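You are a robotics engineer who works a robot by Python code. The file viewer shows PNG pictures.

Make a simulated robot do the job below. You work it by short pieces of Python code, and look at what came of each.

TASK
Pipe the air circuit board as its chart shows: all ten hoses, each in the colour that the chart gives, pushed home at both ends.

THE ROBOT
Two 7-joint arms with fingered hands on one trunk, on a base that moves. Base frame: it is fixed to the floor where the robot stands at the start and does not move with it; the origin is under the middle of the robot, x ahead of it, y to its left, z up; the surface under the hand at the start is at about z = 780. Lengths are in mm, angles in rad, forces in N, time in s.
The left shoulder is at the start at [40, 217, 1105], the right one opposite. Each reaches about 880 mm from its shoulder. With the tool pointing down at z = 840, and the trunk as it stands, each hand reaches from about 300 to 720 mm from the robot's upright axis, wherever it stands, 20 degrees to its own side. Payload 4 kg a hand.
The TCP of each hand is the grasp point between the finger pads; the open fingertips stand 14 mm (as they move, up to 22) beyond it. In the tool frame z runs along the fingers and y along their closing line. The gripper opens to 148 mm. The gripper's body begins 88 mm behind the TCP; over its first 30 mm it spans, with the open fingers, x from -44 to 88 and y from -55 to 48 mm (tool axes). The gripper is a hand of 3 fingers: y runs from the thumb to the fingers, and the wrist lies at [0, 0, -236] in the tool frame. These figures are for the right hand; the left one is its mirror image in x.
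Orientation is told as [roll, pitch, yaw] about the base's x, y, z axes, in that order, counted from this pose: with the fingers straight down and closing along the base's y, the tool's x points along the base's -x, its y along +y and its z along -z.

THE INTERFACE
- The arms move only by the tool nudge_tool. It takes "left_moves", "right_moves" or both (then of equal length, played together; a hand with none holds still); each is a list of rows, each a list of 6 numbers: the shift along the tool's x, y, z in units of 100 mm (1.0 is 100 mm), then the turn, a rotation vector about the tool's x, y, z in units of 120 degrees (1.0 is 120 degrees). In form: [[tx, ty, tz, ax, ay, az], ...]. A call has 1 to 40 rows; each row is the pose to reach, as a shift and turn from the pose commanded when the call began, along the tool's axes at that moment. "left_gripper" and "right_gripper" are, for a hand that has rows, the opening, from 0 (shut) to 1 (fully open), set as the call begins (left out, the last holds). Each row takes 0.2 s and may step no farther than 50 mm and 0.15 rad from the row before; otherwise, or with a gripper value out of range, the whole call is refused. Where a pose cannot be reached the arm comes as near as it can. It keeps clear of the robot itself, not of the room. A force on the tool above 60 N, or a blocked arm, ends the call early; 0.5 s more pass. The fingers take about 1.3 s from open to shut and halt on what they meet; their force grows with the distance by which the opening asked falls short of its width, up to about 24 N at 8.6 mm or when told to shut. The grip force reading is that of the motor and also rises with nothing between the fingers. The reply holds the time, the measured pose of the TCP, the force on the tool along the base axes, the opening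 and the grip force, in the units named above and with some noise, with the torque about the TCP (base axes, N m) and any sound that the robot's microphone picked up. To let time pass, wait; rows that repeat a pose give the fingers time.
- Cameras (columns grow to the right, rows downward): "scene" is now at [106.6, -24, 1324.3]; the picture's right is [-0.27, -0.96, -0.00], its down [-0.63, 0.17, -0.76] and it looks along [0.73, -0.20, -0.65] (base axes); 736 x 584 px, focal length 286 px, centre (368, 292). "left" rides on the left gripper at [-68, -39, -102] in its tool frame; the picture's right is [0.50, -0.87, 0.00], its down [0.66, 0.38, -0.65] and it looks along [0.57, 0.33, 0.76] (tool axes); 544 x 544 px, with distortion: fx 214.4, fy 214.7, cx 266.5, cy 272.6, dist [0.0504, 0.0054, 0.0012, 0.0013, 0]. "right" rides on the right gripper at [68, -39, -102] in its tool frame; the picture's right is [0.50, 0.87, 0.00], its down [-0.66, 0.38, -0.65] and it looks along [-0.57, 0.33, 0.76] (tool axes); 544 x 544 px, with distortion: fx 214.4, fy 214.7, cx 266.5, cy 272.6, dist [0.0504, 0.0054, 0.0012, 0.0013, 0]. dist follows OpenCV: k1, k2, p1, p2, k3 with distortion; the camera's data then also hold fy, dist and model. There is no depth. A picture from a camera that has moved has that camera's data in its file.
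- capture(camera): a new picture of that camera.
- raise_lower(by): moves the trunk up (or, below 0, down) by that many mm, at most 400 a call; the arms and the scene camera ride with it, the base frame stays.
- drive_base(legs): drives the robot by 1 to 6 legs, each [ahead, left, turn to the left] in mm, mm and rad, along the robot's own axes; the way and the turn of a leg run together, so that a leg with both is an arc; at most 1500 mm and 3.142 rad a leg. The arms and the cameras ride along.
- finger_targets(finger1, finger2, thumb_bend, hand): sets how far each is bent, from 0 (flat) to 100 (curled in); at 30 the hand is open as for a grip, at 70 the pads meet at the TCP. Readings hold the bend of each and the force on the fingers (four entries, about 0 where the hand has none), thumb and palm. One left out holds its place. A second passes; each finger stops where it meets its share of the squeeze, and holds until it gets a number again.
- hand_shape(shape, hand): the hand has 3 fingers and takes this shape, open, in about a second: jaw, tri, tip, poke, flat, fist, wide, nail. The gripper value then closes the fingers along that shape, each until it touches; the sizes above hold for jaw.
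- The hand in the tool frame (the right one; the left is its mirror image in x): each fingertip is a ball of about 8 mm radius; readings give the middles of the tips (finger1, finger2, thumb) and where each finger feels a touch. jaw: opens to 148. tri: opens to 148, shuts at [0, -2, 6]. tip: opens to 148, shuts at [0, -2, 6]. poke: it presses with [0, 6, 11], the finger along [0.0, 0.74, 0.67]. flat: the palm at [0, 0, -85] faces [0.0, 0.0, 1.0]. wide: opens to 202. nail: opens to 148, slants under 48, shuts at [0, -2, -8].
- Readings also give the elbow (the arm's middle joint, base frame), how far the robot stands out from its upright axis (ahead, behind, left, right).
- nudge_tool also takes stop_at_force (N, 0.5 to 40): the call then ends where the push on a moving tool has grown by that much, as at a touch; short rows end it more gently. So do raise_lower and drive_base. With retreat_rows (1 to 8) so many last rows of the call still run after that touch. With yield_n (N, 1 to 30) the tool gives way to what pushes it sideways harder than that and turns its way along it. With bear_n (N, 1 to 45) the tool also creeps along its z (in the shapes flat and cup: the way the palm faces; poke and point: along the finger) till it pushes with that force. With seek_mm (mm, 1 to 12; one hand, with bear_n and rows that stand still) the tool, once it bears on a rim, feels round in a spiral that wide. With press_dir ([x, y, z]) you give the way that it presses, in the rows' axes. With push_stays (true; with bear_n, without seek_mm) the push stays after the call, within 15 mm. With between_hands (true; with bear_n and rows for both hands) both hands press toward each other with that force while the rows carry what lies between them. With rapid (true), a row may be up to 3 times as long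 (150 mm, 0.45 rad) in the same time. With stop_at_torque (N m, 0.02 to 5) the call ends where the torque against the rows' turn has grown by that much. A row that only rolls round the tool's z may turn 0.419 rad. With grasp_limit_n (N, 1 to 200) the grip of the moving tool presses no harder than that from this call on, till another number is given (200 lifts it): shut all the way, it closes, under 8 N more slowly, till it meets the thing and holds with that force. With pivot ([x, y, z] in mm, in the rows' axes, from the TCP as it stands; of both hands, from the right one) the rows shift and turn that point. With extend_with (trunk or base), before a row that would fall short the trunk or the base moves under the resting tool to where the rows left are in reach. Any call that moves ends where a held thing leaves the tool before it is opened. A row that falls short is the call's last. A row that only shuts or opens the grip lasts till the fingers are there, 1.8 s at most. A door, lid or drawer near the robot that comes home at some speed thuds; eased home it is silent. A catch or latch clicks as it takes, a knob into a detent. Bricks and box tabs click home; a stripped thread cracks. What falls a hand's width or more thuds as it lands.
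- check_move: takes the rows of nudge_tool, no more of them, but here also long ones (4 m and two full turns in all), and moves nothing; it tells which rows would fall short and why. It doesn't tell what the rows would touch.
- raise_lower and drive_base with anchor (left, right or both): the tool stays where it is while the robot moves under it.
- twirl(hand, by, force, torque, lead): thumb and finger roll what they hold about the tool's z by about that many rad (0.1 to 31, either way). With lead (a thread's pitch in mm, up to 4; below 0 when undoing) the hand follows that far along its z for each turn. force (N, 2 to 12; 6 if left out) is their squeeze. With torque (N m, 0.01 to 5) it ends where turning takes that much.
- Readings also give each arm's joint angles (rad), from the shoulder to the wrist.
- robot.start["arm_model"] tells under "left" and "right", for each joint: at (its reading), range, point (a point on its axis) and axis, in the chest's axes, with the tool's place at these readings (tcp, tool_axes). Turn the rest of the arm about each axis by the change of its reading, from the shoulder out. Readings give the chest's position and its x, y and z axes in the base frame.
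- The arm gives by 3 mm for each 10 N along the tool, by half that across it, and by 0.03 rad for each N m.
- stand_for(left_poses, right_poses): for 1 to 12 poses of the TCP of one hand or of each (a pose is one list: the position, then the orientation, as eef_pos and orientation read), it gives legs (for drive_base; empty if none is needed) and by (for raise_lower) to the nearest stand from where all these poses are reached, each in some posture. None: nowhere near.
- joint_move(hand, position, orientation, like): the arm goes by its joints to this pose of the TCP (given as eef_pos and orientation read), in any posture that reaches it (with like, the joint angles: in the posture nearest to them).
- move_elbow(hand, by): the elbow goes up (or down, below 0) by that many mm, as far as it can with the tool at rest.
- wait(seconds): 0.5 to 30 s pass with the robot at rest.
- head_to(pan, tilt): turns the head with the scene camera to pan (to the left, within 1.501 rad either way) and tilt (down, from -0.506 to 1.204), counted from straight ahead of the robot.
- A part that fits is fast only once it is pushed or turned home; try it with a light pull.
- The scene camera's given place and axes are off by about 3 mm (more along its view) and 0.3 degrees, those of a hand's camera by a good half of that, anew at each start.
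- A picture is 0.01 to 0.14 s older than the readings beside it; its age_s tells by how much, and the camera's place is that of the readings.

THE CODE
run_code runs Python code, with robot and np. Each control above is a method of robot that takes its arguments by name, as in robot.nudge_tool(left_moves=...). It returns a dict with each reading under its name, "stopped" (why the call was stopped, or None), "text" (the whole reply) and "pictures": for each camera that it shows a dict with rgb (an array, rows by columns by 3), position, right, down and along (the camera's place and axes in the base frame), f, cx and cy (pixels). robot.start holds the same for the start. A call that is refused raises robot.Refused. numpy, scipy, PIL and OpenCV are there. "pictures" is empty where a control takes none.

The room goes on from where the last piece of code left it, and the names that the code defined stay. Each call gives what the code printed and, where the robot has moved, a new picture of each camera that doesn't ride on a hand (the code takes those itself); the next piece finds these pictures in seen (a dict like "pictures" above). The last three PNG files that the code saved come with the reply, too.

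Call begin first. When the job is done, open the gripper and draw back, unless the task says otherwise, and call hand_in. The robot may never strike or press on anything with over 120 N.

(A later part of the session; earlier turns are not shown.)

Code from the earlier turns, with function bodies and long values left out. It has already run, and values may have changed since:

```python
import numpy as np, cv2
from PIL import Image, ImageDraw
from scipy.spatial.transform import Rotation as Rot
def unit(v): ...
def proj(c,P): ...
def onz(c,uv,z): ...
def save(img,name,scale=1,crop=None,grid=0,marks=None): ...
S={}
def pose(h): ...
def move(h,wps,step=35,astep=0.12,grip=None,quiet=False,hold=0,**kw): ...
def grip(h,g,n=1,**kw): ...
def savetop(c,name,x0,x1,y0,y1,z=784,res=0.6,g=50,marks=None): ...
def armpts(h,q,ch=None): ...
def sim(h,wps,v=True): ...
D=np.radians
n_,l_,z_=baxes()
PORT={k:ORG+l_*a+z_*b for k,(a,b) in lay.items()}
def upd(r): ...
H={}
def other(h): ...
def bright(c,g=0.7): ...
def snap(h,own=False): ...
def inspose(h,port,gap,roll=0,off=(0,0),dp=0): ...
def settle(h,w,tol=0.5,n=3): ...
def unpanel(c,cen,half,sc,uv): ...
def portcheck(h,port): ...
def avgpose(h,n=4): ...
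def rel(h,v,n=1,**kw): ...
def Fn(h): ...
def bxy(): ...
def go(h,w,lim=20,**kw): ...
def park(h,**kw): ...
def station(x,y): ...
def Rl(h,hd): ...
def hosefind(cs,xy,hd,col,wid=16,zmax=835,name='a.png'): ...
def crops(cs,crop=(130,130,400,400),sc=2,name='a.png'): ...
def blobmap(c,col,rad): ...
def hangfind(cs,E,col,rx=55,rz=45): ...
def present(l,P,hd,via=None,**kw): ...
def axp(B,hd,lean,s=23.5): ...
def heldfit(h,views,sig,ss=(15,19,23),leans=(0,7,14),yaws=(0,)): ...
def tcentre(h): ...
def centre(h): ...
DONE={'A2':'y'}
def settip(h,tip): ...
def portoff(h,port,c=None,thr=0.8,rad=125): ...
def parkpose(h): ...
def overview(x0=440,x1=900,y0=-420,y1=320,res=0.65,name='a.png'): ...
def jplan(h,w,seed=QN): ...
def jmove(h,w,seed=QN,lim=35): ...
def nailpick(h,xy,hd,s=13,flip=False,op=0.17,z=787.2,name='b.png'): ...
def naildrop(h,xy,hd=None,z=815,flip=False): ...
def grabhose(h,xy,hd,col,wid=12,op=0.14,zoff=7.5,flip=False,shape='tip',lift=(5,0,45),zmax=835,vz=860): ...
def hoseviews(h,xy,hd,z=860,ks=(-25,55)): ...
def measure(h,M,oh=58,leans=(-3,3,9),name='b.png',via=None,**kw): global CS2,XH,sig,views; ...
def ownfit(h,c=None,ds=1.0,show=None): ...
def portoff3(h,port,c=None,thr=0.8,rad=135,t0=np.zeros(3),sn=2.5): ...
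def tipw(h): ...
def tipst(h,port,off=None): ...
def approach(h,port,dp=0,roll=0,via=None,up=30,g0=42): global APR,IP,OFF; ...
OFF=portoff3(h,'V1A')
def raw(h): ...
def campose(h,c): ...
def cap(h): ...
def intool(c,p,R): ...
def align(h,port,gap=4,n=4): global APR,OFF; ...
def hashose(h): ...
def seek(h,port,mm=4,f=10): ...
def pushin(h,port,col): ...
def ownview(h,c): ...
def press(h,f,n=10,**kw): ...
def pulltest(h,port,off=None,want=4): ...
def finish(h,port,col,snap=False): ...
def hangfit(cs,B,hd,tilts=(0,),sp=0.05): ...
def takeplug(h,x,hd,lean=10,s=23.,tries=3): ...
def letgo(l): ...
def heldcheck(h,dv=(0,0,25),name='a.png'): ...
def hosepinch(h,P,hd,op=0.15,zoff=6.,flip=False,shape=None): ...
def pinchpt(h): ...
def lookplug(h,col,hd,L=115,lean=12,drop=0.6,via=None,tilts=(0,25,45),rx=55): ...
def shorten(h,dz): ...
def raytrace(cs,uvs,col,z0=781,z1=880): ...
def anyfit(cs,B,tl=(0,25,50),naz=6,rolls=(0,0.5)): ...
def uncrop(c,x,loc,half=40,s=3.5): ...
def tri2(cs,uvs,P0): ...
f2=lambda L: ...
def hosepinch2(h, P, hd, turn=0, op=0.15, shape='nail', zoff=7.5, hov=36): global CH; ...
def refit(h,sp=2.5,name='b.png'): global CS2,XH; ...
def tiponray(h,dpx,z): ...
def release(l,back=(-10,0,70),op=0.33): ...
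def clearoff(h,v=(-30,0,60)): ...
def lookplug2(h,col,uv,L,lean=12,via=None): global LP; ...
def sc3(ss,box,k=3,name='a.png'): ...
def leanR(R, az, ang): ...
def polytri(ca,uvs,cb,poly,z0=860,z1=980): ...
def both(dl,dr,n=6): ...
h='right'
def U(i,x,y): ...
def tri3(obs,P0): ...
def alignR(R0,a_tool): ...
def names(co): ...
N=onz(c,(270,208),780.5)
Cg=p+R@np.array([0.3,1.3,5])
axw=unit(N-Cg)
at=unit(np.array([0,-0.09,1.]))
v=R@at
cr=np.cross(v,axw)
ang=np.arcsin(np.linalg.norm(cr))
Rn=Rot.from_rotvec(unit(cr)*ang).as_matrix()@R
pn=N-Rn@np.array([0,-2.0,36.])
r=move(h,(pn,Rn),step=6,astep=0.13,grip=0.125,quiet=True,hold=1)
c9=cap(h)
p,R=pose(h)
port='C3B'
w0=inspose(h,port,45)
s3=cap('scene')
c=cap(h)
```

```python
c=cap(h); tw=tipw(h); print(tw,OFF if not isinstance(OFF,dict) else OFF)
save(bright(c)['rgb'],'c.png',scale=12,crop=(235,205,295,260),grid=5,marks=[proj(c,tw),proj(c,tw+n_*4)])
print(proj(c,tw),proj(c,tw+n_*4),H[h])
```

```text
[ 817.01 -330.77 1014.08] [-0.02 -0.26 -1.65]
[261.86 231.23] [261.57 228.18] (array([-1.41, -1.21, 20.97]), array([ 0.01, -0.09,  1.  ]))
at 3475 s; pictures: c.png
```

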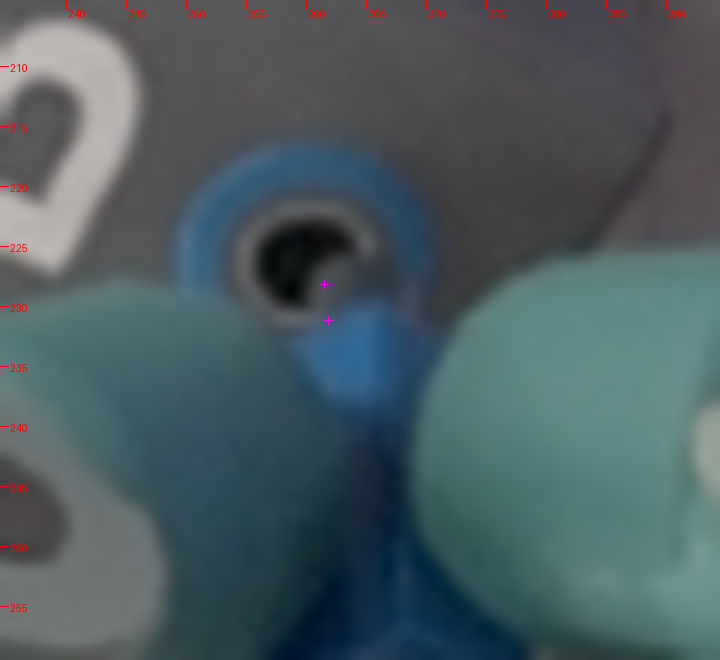

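```python
p,R=pose(h); dv=-2.8*unit(c['right']-n_*(c['right']@n_)); print(dv)
o_,a_=H[h]; H[h]=(o_+np.array([1.5,0.9,0]),a_)
r=rel(h,dv,2); upd(robot.wait(seconds=0.6))
c=cap(h); tw=tipw(h)
save(bright(c)['rgb'],'c.png',scale=12,crop=(235,205,295,260),grid=5,marks=[proj(c,tw),proj(c,tw+n_*4)])
```

```text
[0.12 1.39 2.43]
at 3477 s; pictures: scene, c.png
```

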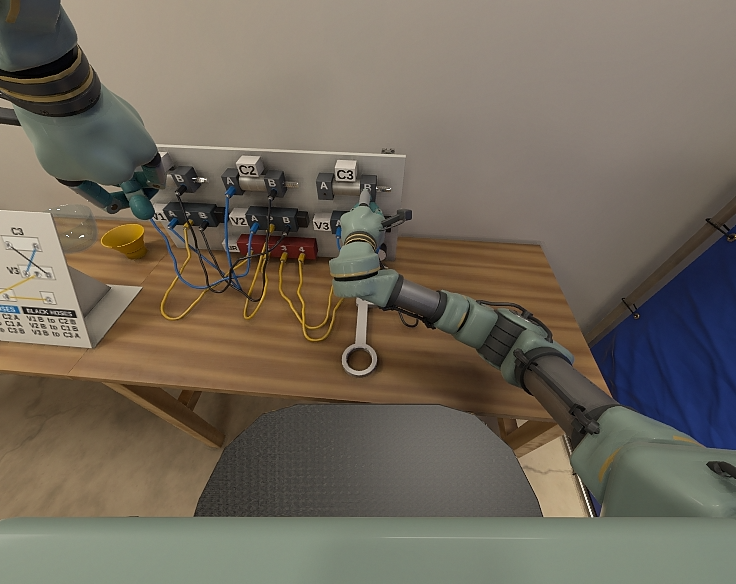

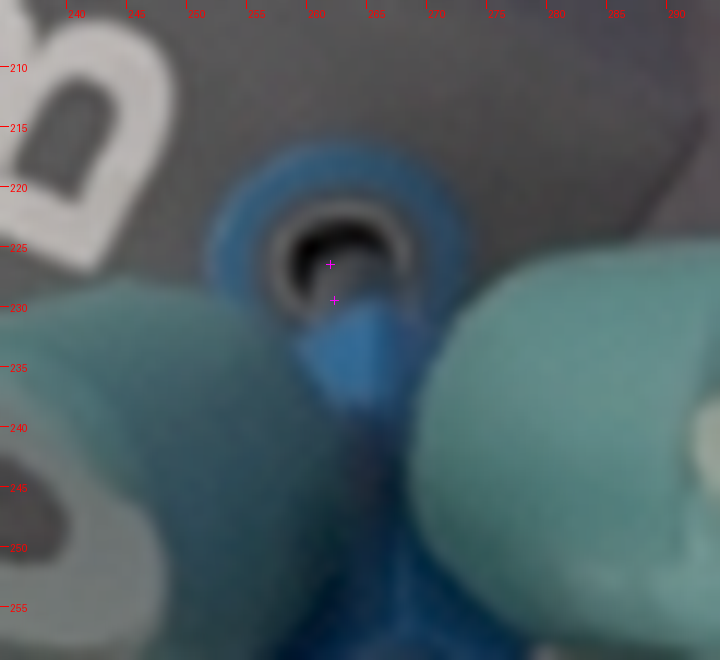

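```python
r=rel(h,dv*0.25,1)
ok=pushin(h,port,'b'); print(ok,len(DONE))
```

```text
tip depth 5.1 lat 0.4 z 1.6 F [-1.8 -1.1 -0.6]
press 19 heard: snap tip depth 12.8 lat 0.5 z 1.3 F [-13.5  -2.8  -0.2]
press 21  tip depth 13.0 lat 0.6 z 1.4 F [-20.6  -4.9  -0.6]
tip depth 11.4 lat 1.0 z 1.1 F [ 3.4 -0.7  0.1]
pull ok True
True 19
at 3499 s; pictures: scene, a.png
```

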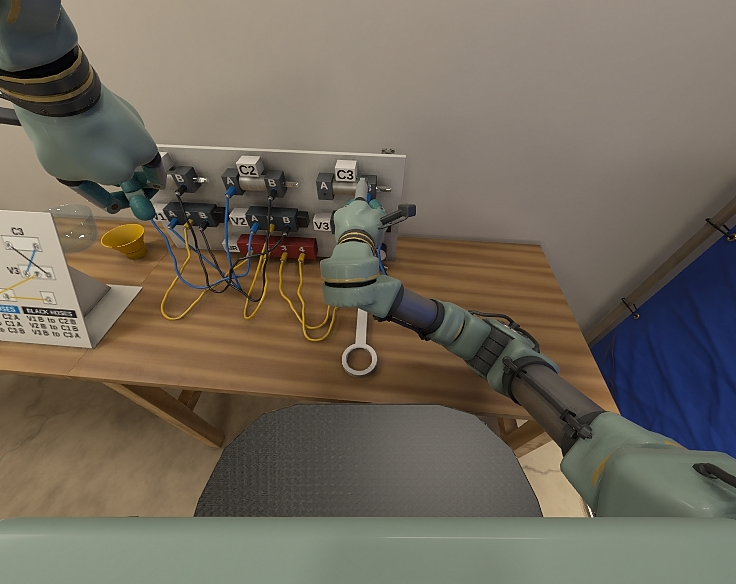

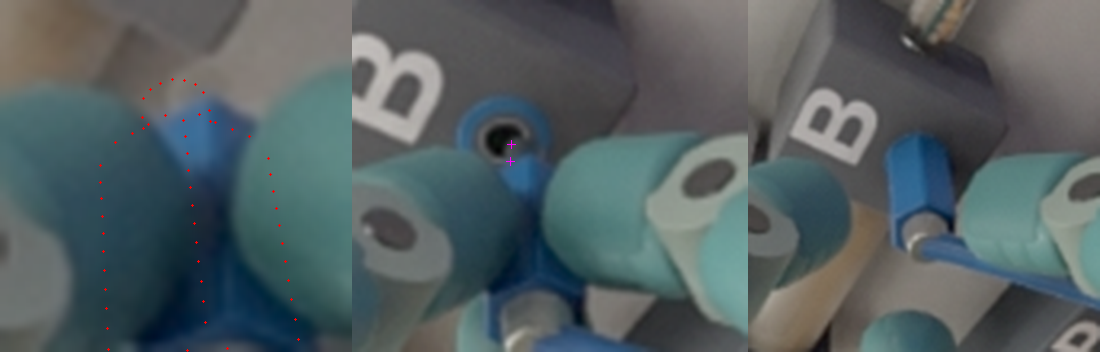

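```python
clearoff(h,(-30,-20,60)); park('left')
s=overview(480,900,-620,-80,res=0.55,name='a.png'); print(S['right_joint angles'],S['left_joint angles'])
save(bright(s)['rgb'],'b.png',scale=4,crop=(270,150,470,380),grid=20)
```

```text
[2.337, 0.829, -1.857, 2.208, 2.421, -2.039, -0.567] [2.178, 0.845, -1.66, 2.208, 2.499, -2.241, -0.431]
at 3510 s; pictures: scene, a.png, b.png
```

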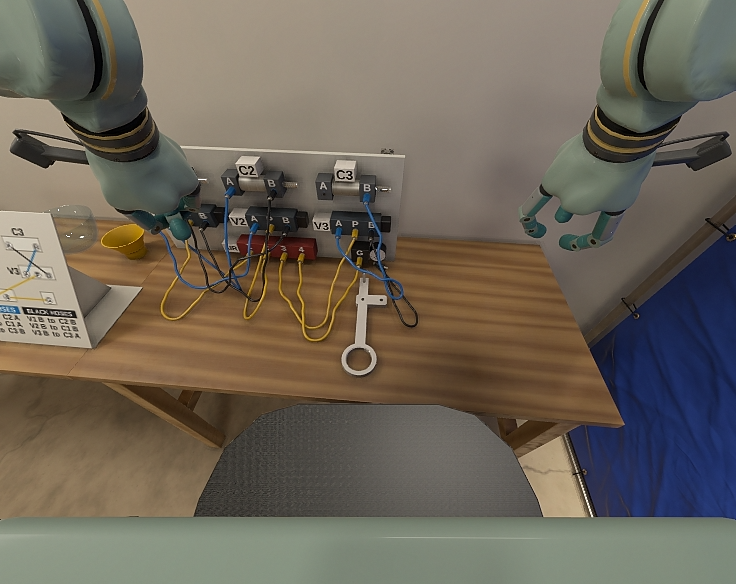

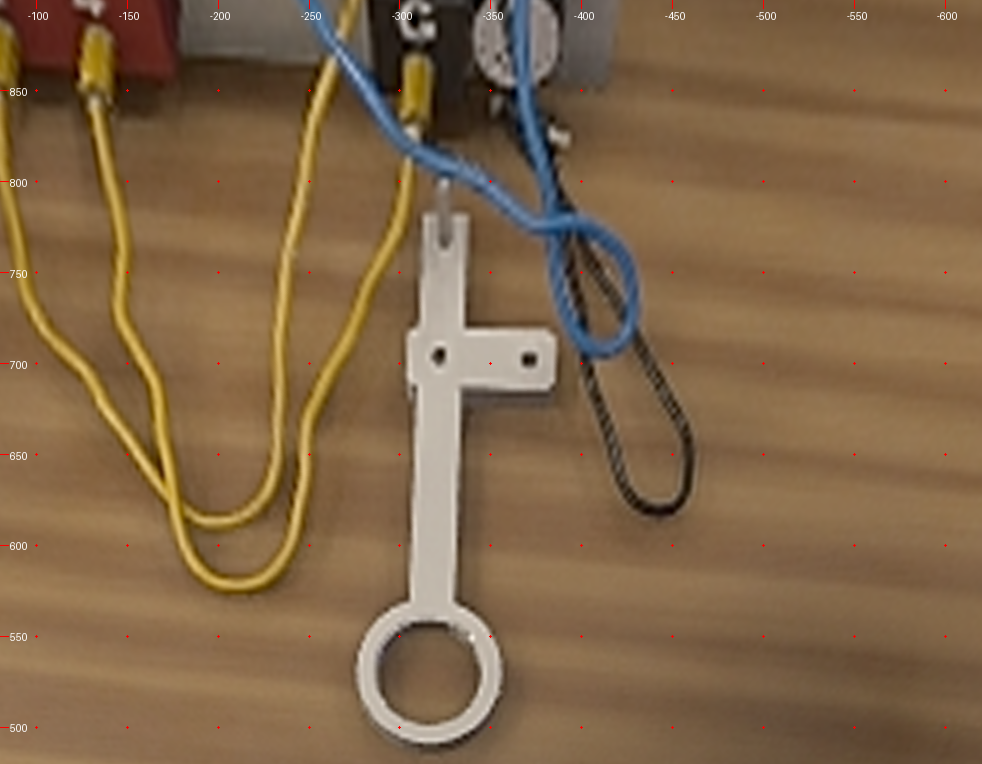

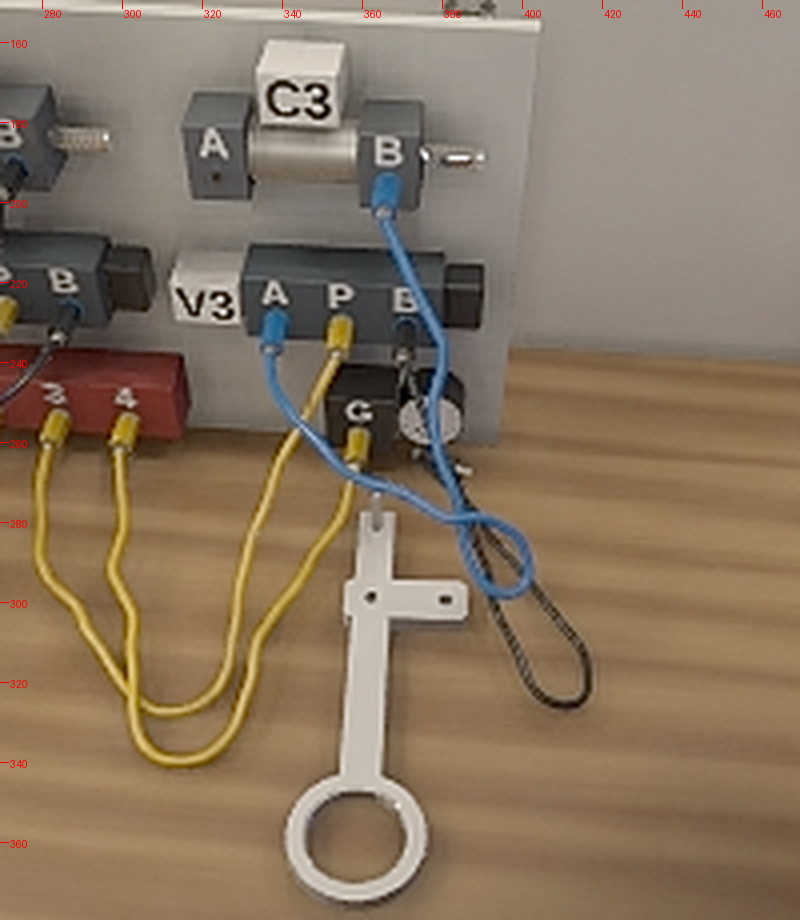

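```python
station(105,-400)
h='right'; s_a=cap('scene')
R=Rl(h,D(55))
go(h,[(np.array([640,-540,1020.]),R),(np.array([650,-525,890.]),R)],grip=0.55,stop_at_force=6); upd(robot.wait(seconds=0.5)); c1=cap(h)
go(h,[(np.array([725,-505,880.]),R)],stop_at_force=6); upd(robot.wait(seconds=0.5)); c2=cap(h)
Image.fromarray(np.hstack([bright(c)['rgb'] for c in (c1,c2)])).resize((1632,816),Image.LANCZOS).save('a.png')
save(bright(s_a)['rgb'],'b.png',scale=5,crop=(290,190,430,340),grid=10)
```

```text
base [ 105.2 -399.7] -0.003
at 3531 s; pictures: scene, a.png, b.png
```

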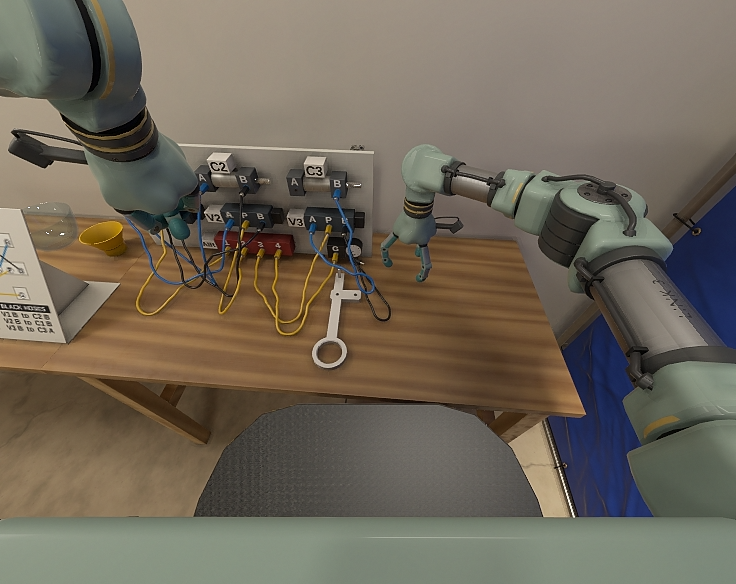

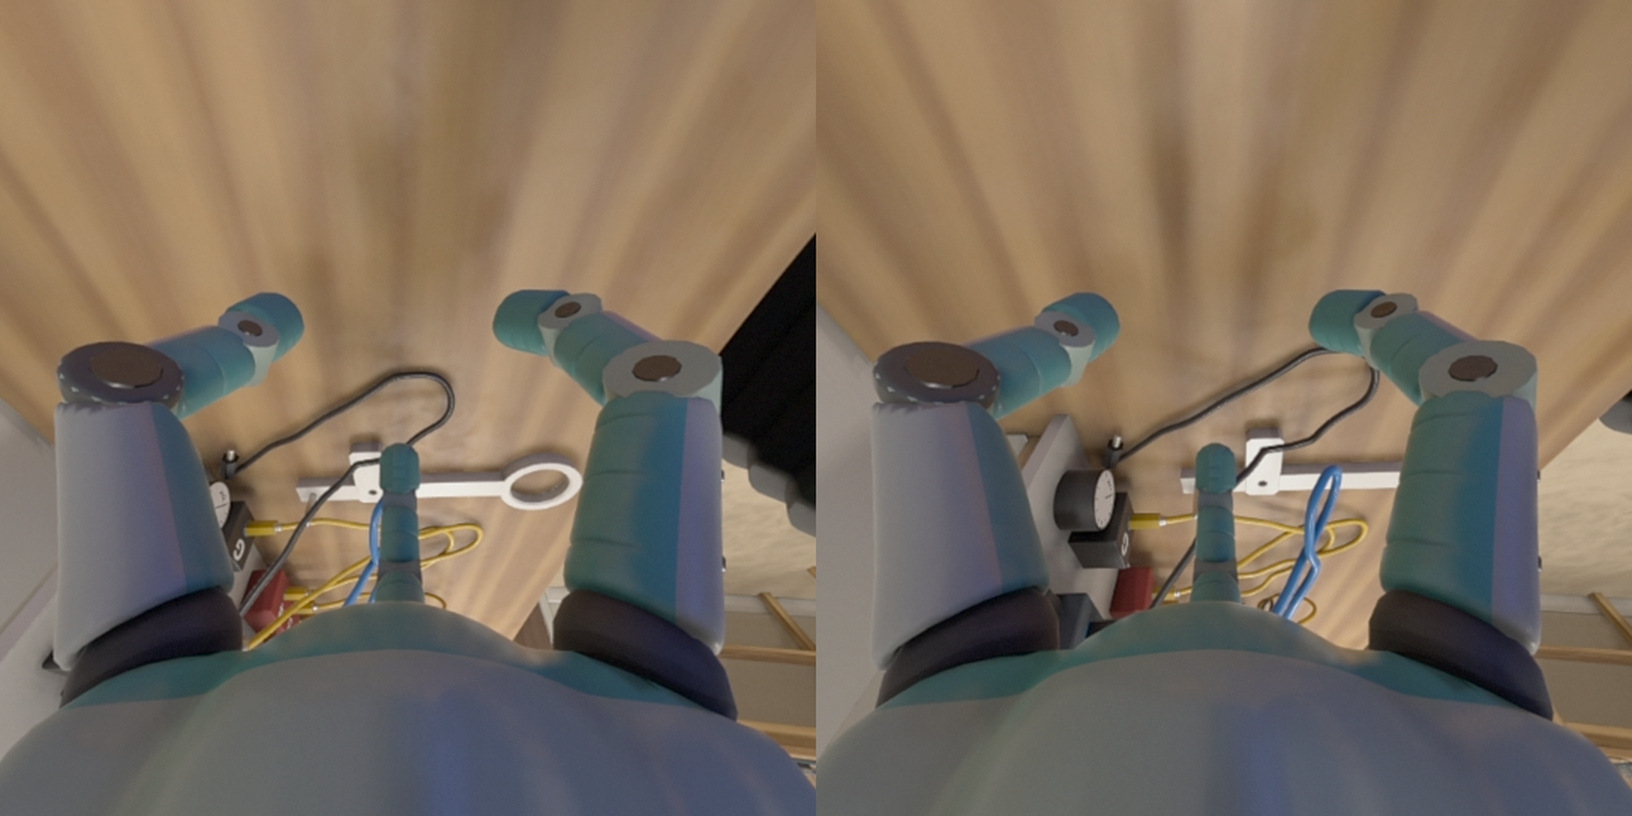

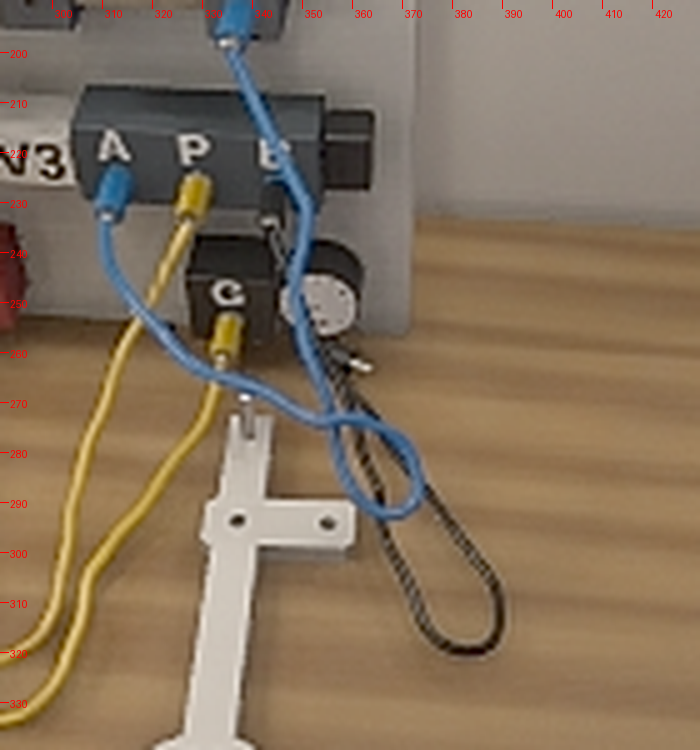

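```python
cv=lambda L_:[((u-816)*2/3,v*2/3) for u,v in L_]
print('free'); FS=polytri(s_a,[(389.5,313),(387,304),(383,298),(376,287)],c2,cv([(1130,452),(1170,425),(1210,408),(1260,378),(1300,355),(1335,350)]),775,830)
print('port'); PS=polytri(s_a,[(382,319.5),(374.5,314),(371,305),(367,293),(362,279)],c2,cv([(1372,365),(1375,385),(1345,410),(1310,438),(1270,450),(1240,480),(1190,550)]),775,900)
print('blue'); BS=polytri(s_a,[(367,292.5),(373.5,286),(368,276),(358,284),(356,273)],c2,cv([(1305,545),(1318,505),(1325,475),(1335,468),(1335,490),(1315,535),(1320,565)]),800,950)
P,hh=hosefind([c1,c2],(705,-432),D(30),'k',wid=12,zmax=800,name='b.png')
```

```text
free
(389.5, 313) [ 642.12 -458.57  781.5 ] 2.2 [347.08 231.4 ]
(387, 304) [ 670.63 -453.41  782.5 ] 0.1 [319.49 238.35]
(383, 298) [ 689.33 -443.51  784.5 ] 0.1 [302.12 248.32]
(376, 287) [ 723.98 -425.48  789.5 ] 0.2 [272.37 265.94]
port
(382, 319.5) [ 615.82 -438.12  790.  ] 0.1 [371.52 249.93]
(374.5, 314) [ 627.49 -419.59  797.  ] 0.1 [359.09 268.02]
(371, 305) [ 647.21 -410.92  808.  ] 0.1 [342.52 281.56]
(367, 293) [ 678.08 -400.89  818.  ] 0.1 [315.45 296.02]
(362, 279) [ 712.3  -387.94  833.5 ] 0.2 [286.22 316.14]
blue
(367, 292.5) [ 656.19 -400.81  845.5 ] 0.2 [342.32 314.81]
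(373.5, 286) [ 664.8  -416.39  859.5 ] 0.1 [339.24 316.9 ]
(368, 276) [ 673.51 -403.05  885.  ] 0.2 [334.99 350.96]
(358, 284) [ 664.36 -379.32  867.  ] 0.3 [337.11 346.16]
(356, 273) [ 672.98 -375.08  895.5 ] 1.6 [335.24 378.08]
hose [ 704.62 -431.35  785.  ] hd 30 slope -0.15 score 0.12
at 3531 s; pictures: b.png
```

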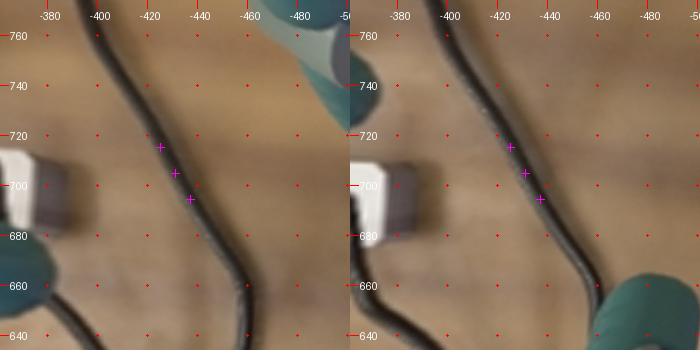

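```python
p,R=pose('right'); go('right',(p+[-60,-40,100],R)); park('right')
station(108,-470)
l='left'
upd(robot.hand_shape(shape='nail',hand=l)); grip(l,0.16,n=4)
Rq=Rl(l,D(90))
W=[(np.array([580,-400,1100.]),Rl(l,D(0))),(np.array([640,-480,1020.]),Rq),(np.array([690,-470,900.]),Rq)]
sim(l,W+[(np.array([705,-434,782.]),Rq)])
sim(l,W+[(np.array([705,-434,782.]),Rq),(np.array([650,-480,830.]),Rq),(np.array([640,-490,1000.]),Rl(l,D(-30)))])
```

```text
base [ 108.2 -468.6] 0.002 
sim q [ 1.62 -0.02 -2.35  0.95  2.45 -1.17  1.11] err [0.37 0.  ] {'board': 53, 'chart': 449, 'table': 67, 'tarp': 605, 'wall': 234, 'arm': 136}
sim q [ 1.86  0.09 -1.8   1.31  2.45 -1.76 -0.39] err [0.37 0.  ] {'board': 53, 'chart': 449, 'table': 67, 'tarp': 605, 'wall': 234, 'arm': 136}
at 3541 s; pictures: scene
```

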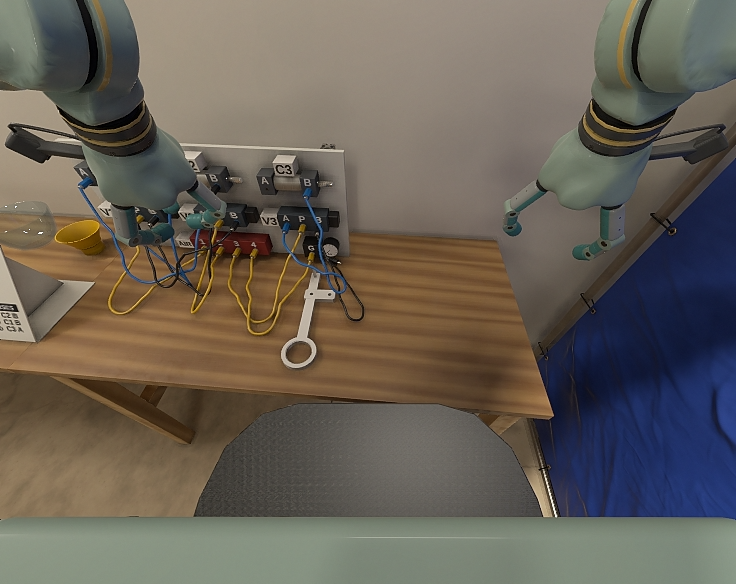

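```python
q,_,_=sim(l,W+[(np.array([705,-434,782.]),Rq)])
ap=armpts(l,q); print(type(ap), np.shape(ap) if not isinstance(ap,tuple) else [np.shape(t) for t in ap])
pts,rad=(ap if isinstance(ap,tuple) else (np.array(ap)[:,:3],np.array(ap)[:,3]))
for nm,Q in dict(C3B=PORT['C3B']-n_*38,V3B=PORT['V3B']-n_*38,b1=[740,-345,965],b2=[705,-360,925],b3=[673,-375,895]).items():
    d=np.linalg.norm(np.array(pts)-Q,axis=1)-np.array(rad); i=d.argmin(); print(nm,round(d[i]),pts[i],rad[i])
```

```text
sim q [ 1.62 -0.02 -2.35  0.95  2.45 -1.17  1.11] err [0.37 0.  ] {'board': 53, 'chart': 449, 'table': 67, 'tarp': 605, 'wall': 234, 'arm': 136}
<class 'numpy.ndarray'> (28, 4)
C3B 72 [ 704.99 -434.09 1017.61] 60.0
V3B 77 [ 704.98 -433.99  912.01] 45.0
b1 49 [ 704.99 -434.09 1017.61] 60.0
b2 29 [ 704.98 -434.01  927.09] 45.0
b3 22 [ 704.98 -433.99  892.  ] 45.0
at 3541 s; pictures: none, as the robot has not moved
```

```python
go(l,W[:2],grip=0.16); go(l,[W[2],(np.array([700,-462,850.]),Rq)],stop_at_force=5); upd(robot.wait(seconds=0.5)); c3=cap(l)
P,hh=hosefind([c1,c2,c3],(705,-432),D(30),'k',wid=10,zmax=795,name='b.png')
save(bright(c3)['rgb'],'a.png',scale=1.6,marks=[proj(c3,np.array([704.6,-431.5,784]))])
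```

```text
hose [ 704.38 -430.92  784.  ] hd 30 slope -0.15 score 0.07
at 3555 s; pictures: scene, b.png, a.png
```

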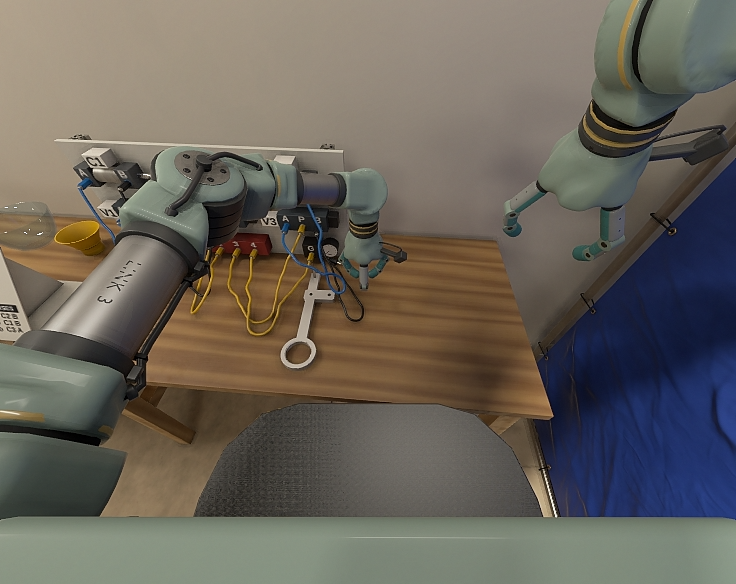

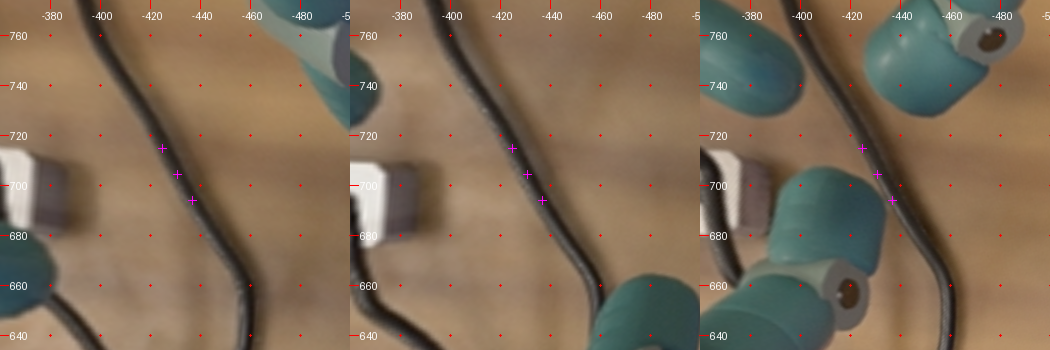

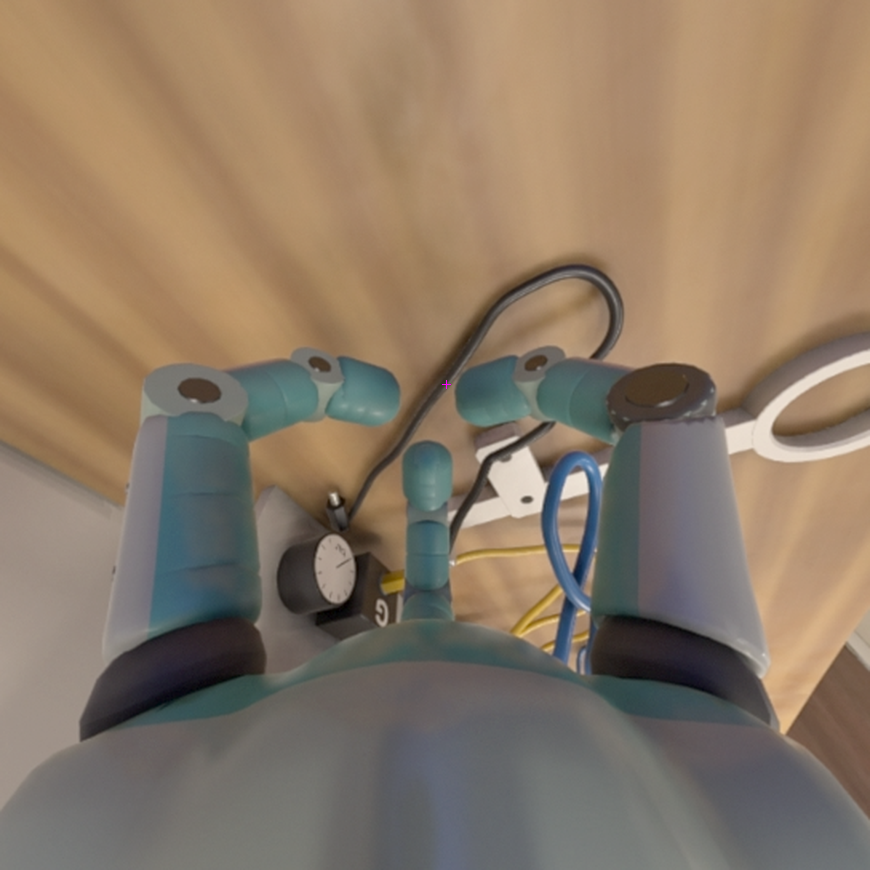

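```python
go(l,(np.array([700,-464,800.]),Rq),stop_at_force=5)
P=np.array([701.,-435,784]); hosepinch2(l,P,D(30),turn=60,op=0.16,hov=17)
p,R=pose(l); move(l,(p+[-12,-10,25],R),step=8); upd(robot.wait(seconds=0.5))
print(S[l+'_gripper_width'],S[l+'_fingertips'])
Image.fromarray(np.hstack([bright(CH)['rgb'],bright(cap(l))['rgb']])).resize((1500,750),Image.LANCZOS).save('a.png')
```

```text
nail down [ 1.3 -0.2  4.7]
w 1.1 11.8 [[-0.8, -0.1, -9.4], [7.9, 4.6, -10.7], [-0.3, -9.7, -9.3]]
left p [ 697.4 -435.8  791.1] o [-0.003, 0.006, -1.572] F [-0.6, 0.7, -0.2] w 0.8 gf 12.2 | left joints allow a turn about the tool's z of: [4.363, -1.92] | stopped in row 4 (left hand): the held thing left the tool; the commanded pose is now the measured one
0.8 [[-0.8, -0.1, -9.4], [7.7, 4.1, -9.1], [-0.3, -9.7, -9.3]]
at 3566 s; pictures: scene, a.png
```

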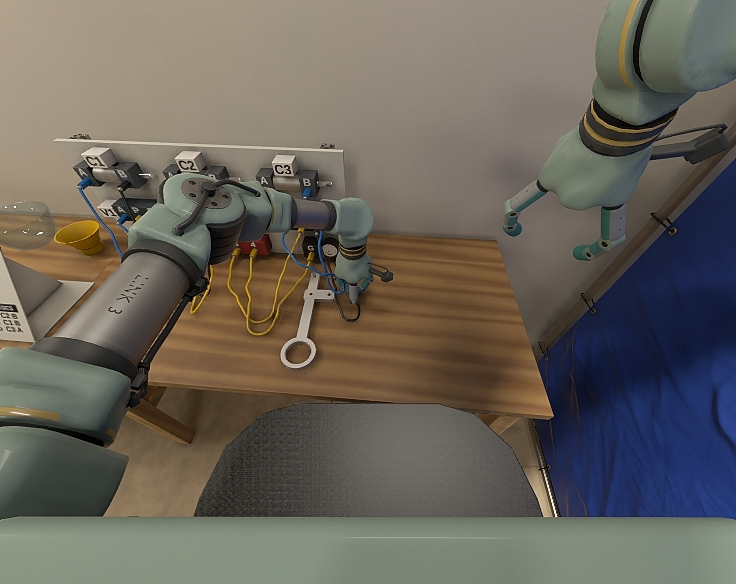

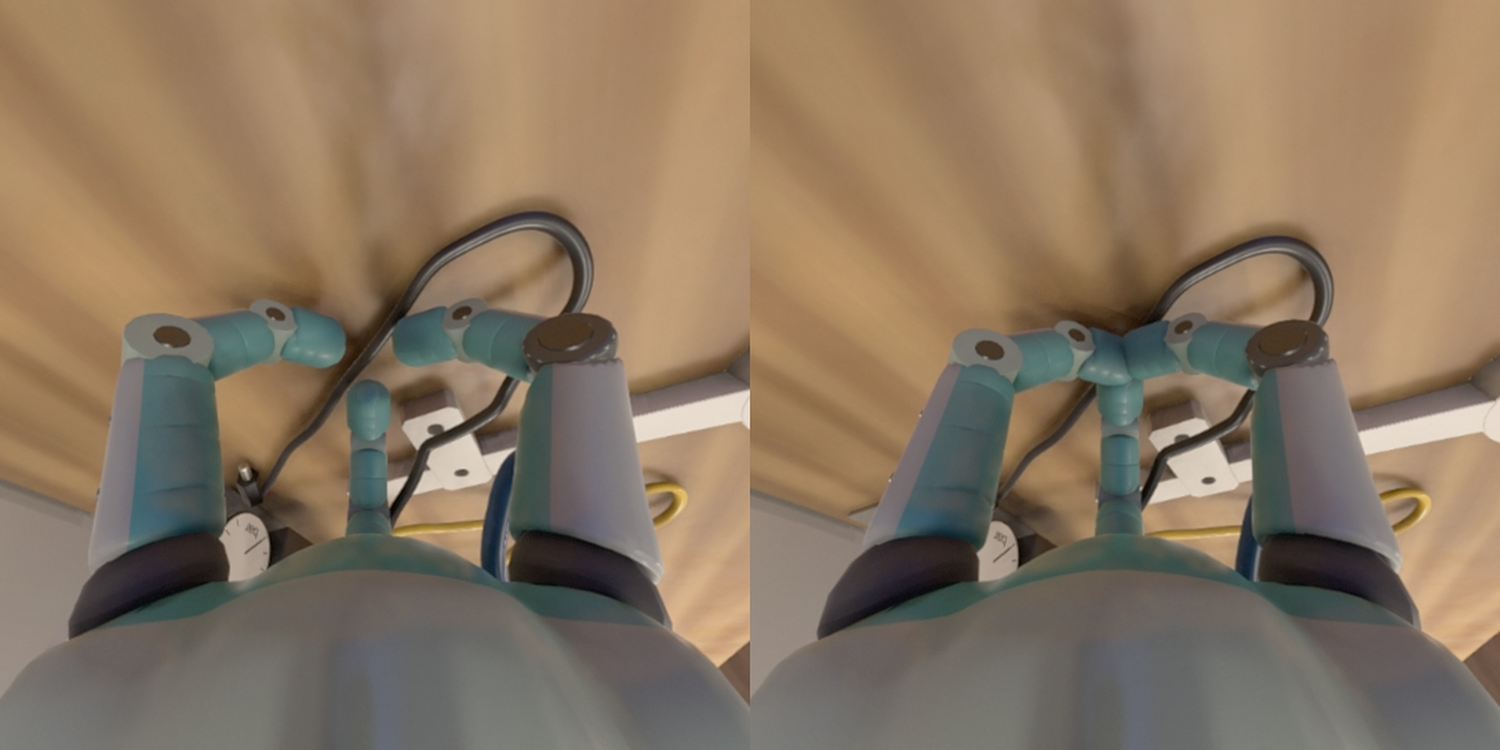

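```python
p,R=pose(l); move(l,(p+[0,0,6],R),quiet=True); grip(l,0.22,n=4); upd(robot.wait(seconds=0.4)); c3=cap(l)
print([np.round(onz(c3,uv,783.5),1) for uv in [(275,240)]])
save(bright(c3)['rgb'],'b.png',scale=3,crop=(150,140,400,380),grid=20,marks=[proj(c3,np.array([701.,-435,783.5]))]); print(S[l+'_fingertips'])
```

```text
Traceback (most recent call last):
  File "code331", line 1, in <module>
    p,R=pose(l); move(l,(p+[0,0,6],R),quiet=True); grip(l,0.22,n=4); upd(robot.wait(seconds=0.4)); c3=cap(l)
                                                                         ~~~~~~~~~~^^^^^^^^^^^^^
Refused: 0.4 is not a number from 0.5 to 30
at 3569 s; pictures: scene
```

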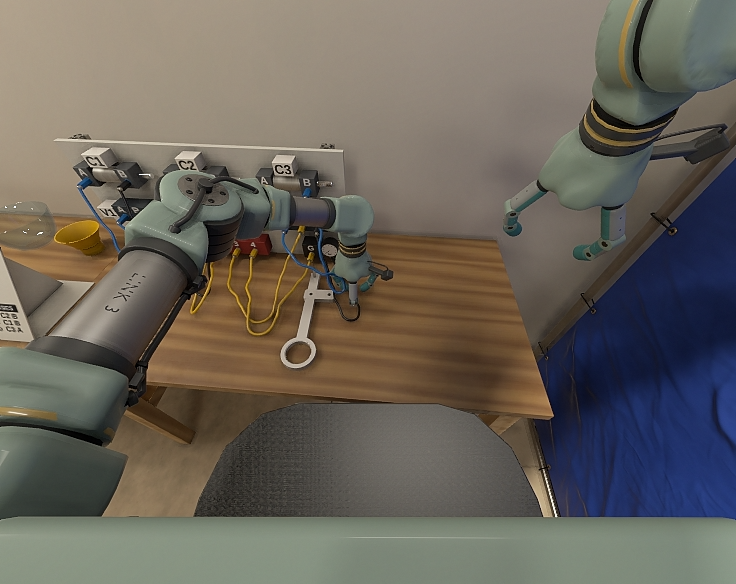

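```python
upd(robot.wait(seconds=0.5)); c3=cap(l)
savetop(bright(c3),'b.png',660,750,-480,-380,z=783.5,res=0.14,g=10); print(S[l+'_fingertips'],pose(l)[0])
save(bright(c3)['rgb'],'a.png',scale=3,crop=(150,140,400,380),grid=20,marks=[proj(c3,np.array([701.,-435,783.5]))])
```

```text
[[-21.7, 12.1, -8.1], [20.7, 12.4, -7.8], [-0.2, -24.0, -7.1]] [ 696.  -436.1  796.8]
at 3570 s; pictures: scene, b.png, a.png
```

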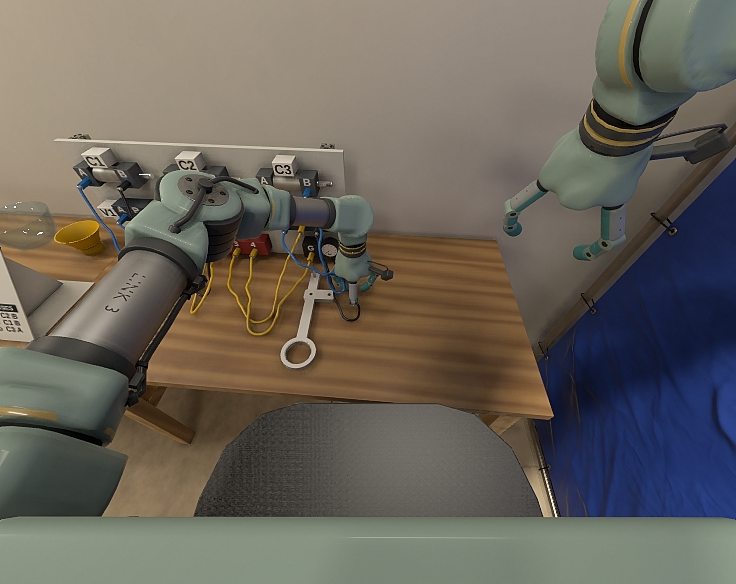

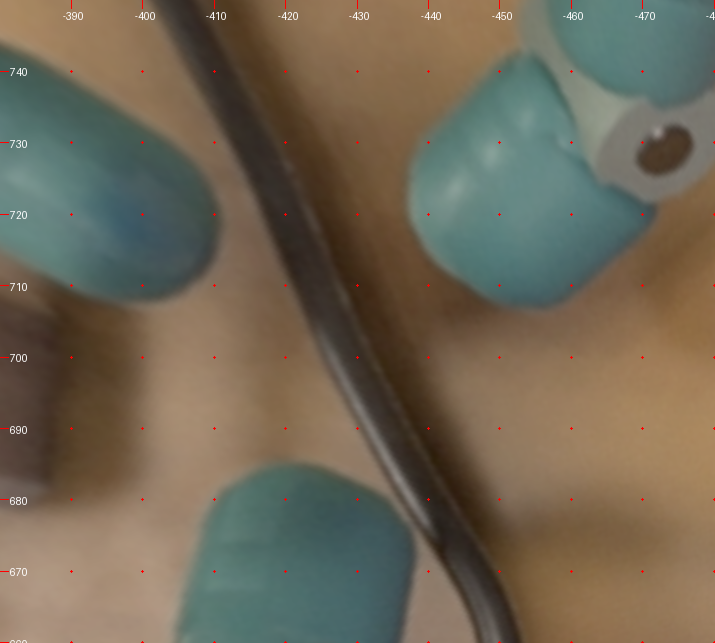

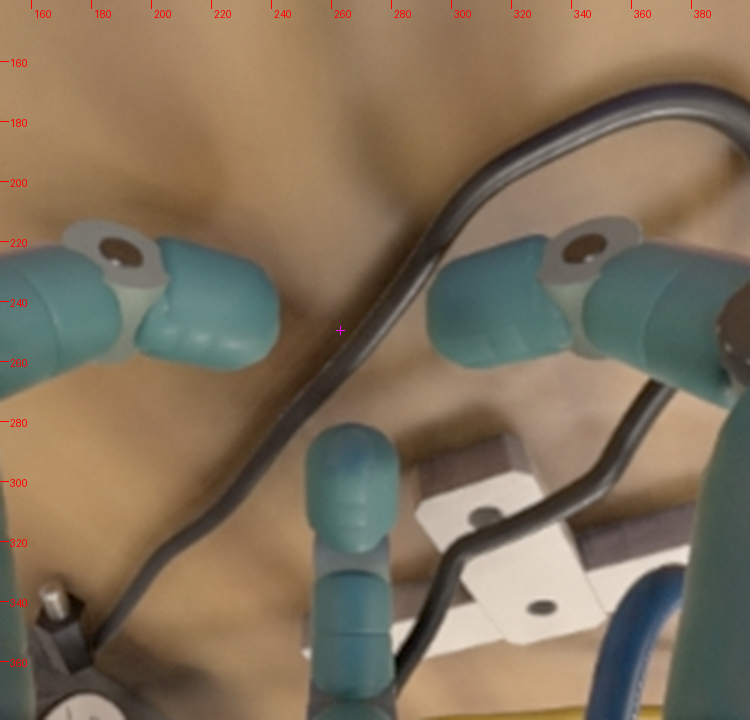

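```python
P=np.array([700.,-427.5,784]); hosepinch2(l,P,D(27),turn=60,op=0.22,hov=17)
p,R=pose(l); r=move(l,(p+[-12,-10,25],R),step=8); upd(robot.wait(seconds=0.5))
print(S[l+'_gripper_width'],S[l+'_fingertips'])
Image.fromarray(np.hstack([bright(CH)['rgb'],bright(cap(l))['rgb']])).resize((1500,750),Image.LANCZOS).save('a.png')
```

```text
nail down [ 0.06  0.08 -0.1 ]
w 1.0 12.3 [[-9.0, 6.7, -7.6], [8.5, 4.0, -7.7], [-0.8, -9.0, -6.8]]
left p [ 686.3 -436.   805.3] o [-0.005, -0.001, -1.623] F [-0.2, -0.4, 0.2] w 0.7 gf 12.3 | left joints allow a turn about the tool's z of: [4.538, -1.92]
0.7 [[-9.7, 5.2, -6.9], [8.5, 4.0, -7.7], [-0.8, -9.0, -6.8]]
at 3579 s; pictures: scene, a.png
```

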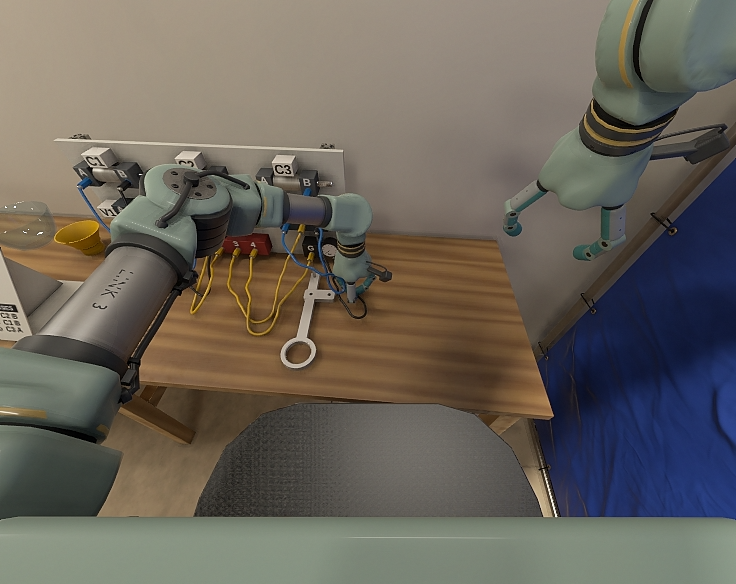

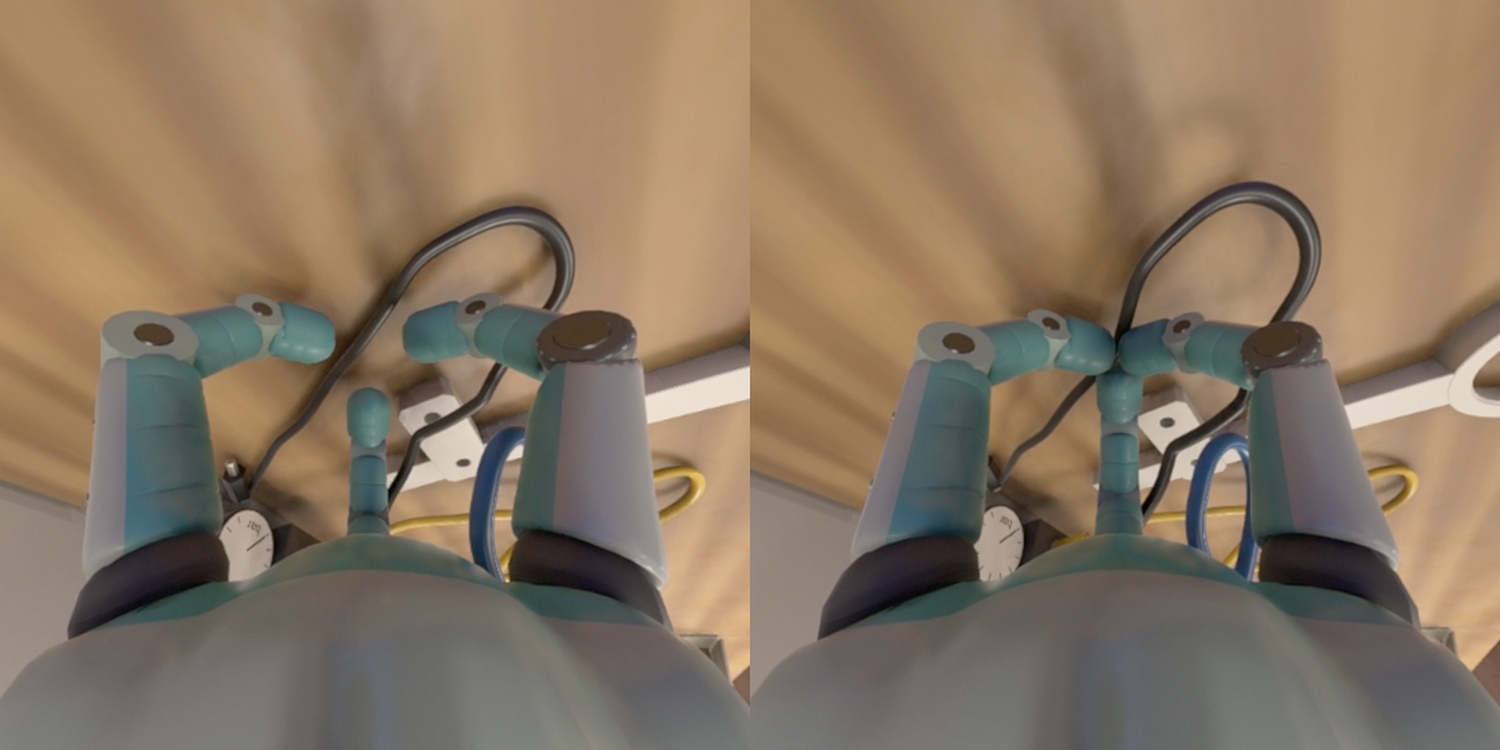

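```python
r=go(l,[(np.array([675,-480,815.]),Rl(l,D(80))),(np.array([655,-510,850.]),Rl(l,D(60)))],step=8,astep=0.07)
upd(robot.wait(seconds=0.5)); s1=cap('scene'); print(S[l+'_fingertips'])
r=go(l,[(np.array([645,-510,930.]),Rl(l,D(20)))],step=8,astep=0.07)
upd(robot.wait(seconds=0.5)); s2=cap('scene'); print(S[l+'_fingertips'])
r=go(l,[(np.array([640,-495,1000.]),Rl(l,D(-35)))],step=8,astep=0.07)
upd(robot.wait(seconds=1.5)); s3=cap('scene'); print(S[l+'_fingertips'],S[l+'_ft_force'])
sc3([s1,s2,s3],(280,170,480,370),k=3)
```

```text
[[-8.3, 5.9, -7.4], [8.5, 4.0, -7.7], [-0.8, -9.0, -6.8]]
[[-8.3, 5.9, -7.4], [8.5, 4.0, -7.7], [-0.8, -9.0, -6.8]]
[[-8.3, 5.9, -7.4], [7.8, 3.8, -7.0], [-0.8, -9.0, -6.8]] [-0.6, 0.6, -1.1]
at 3591 s; pictures: scene, a.png
```

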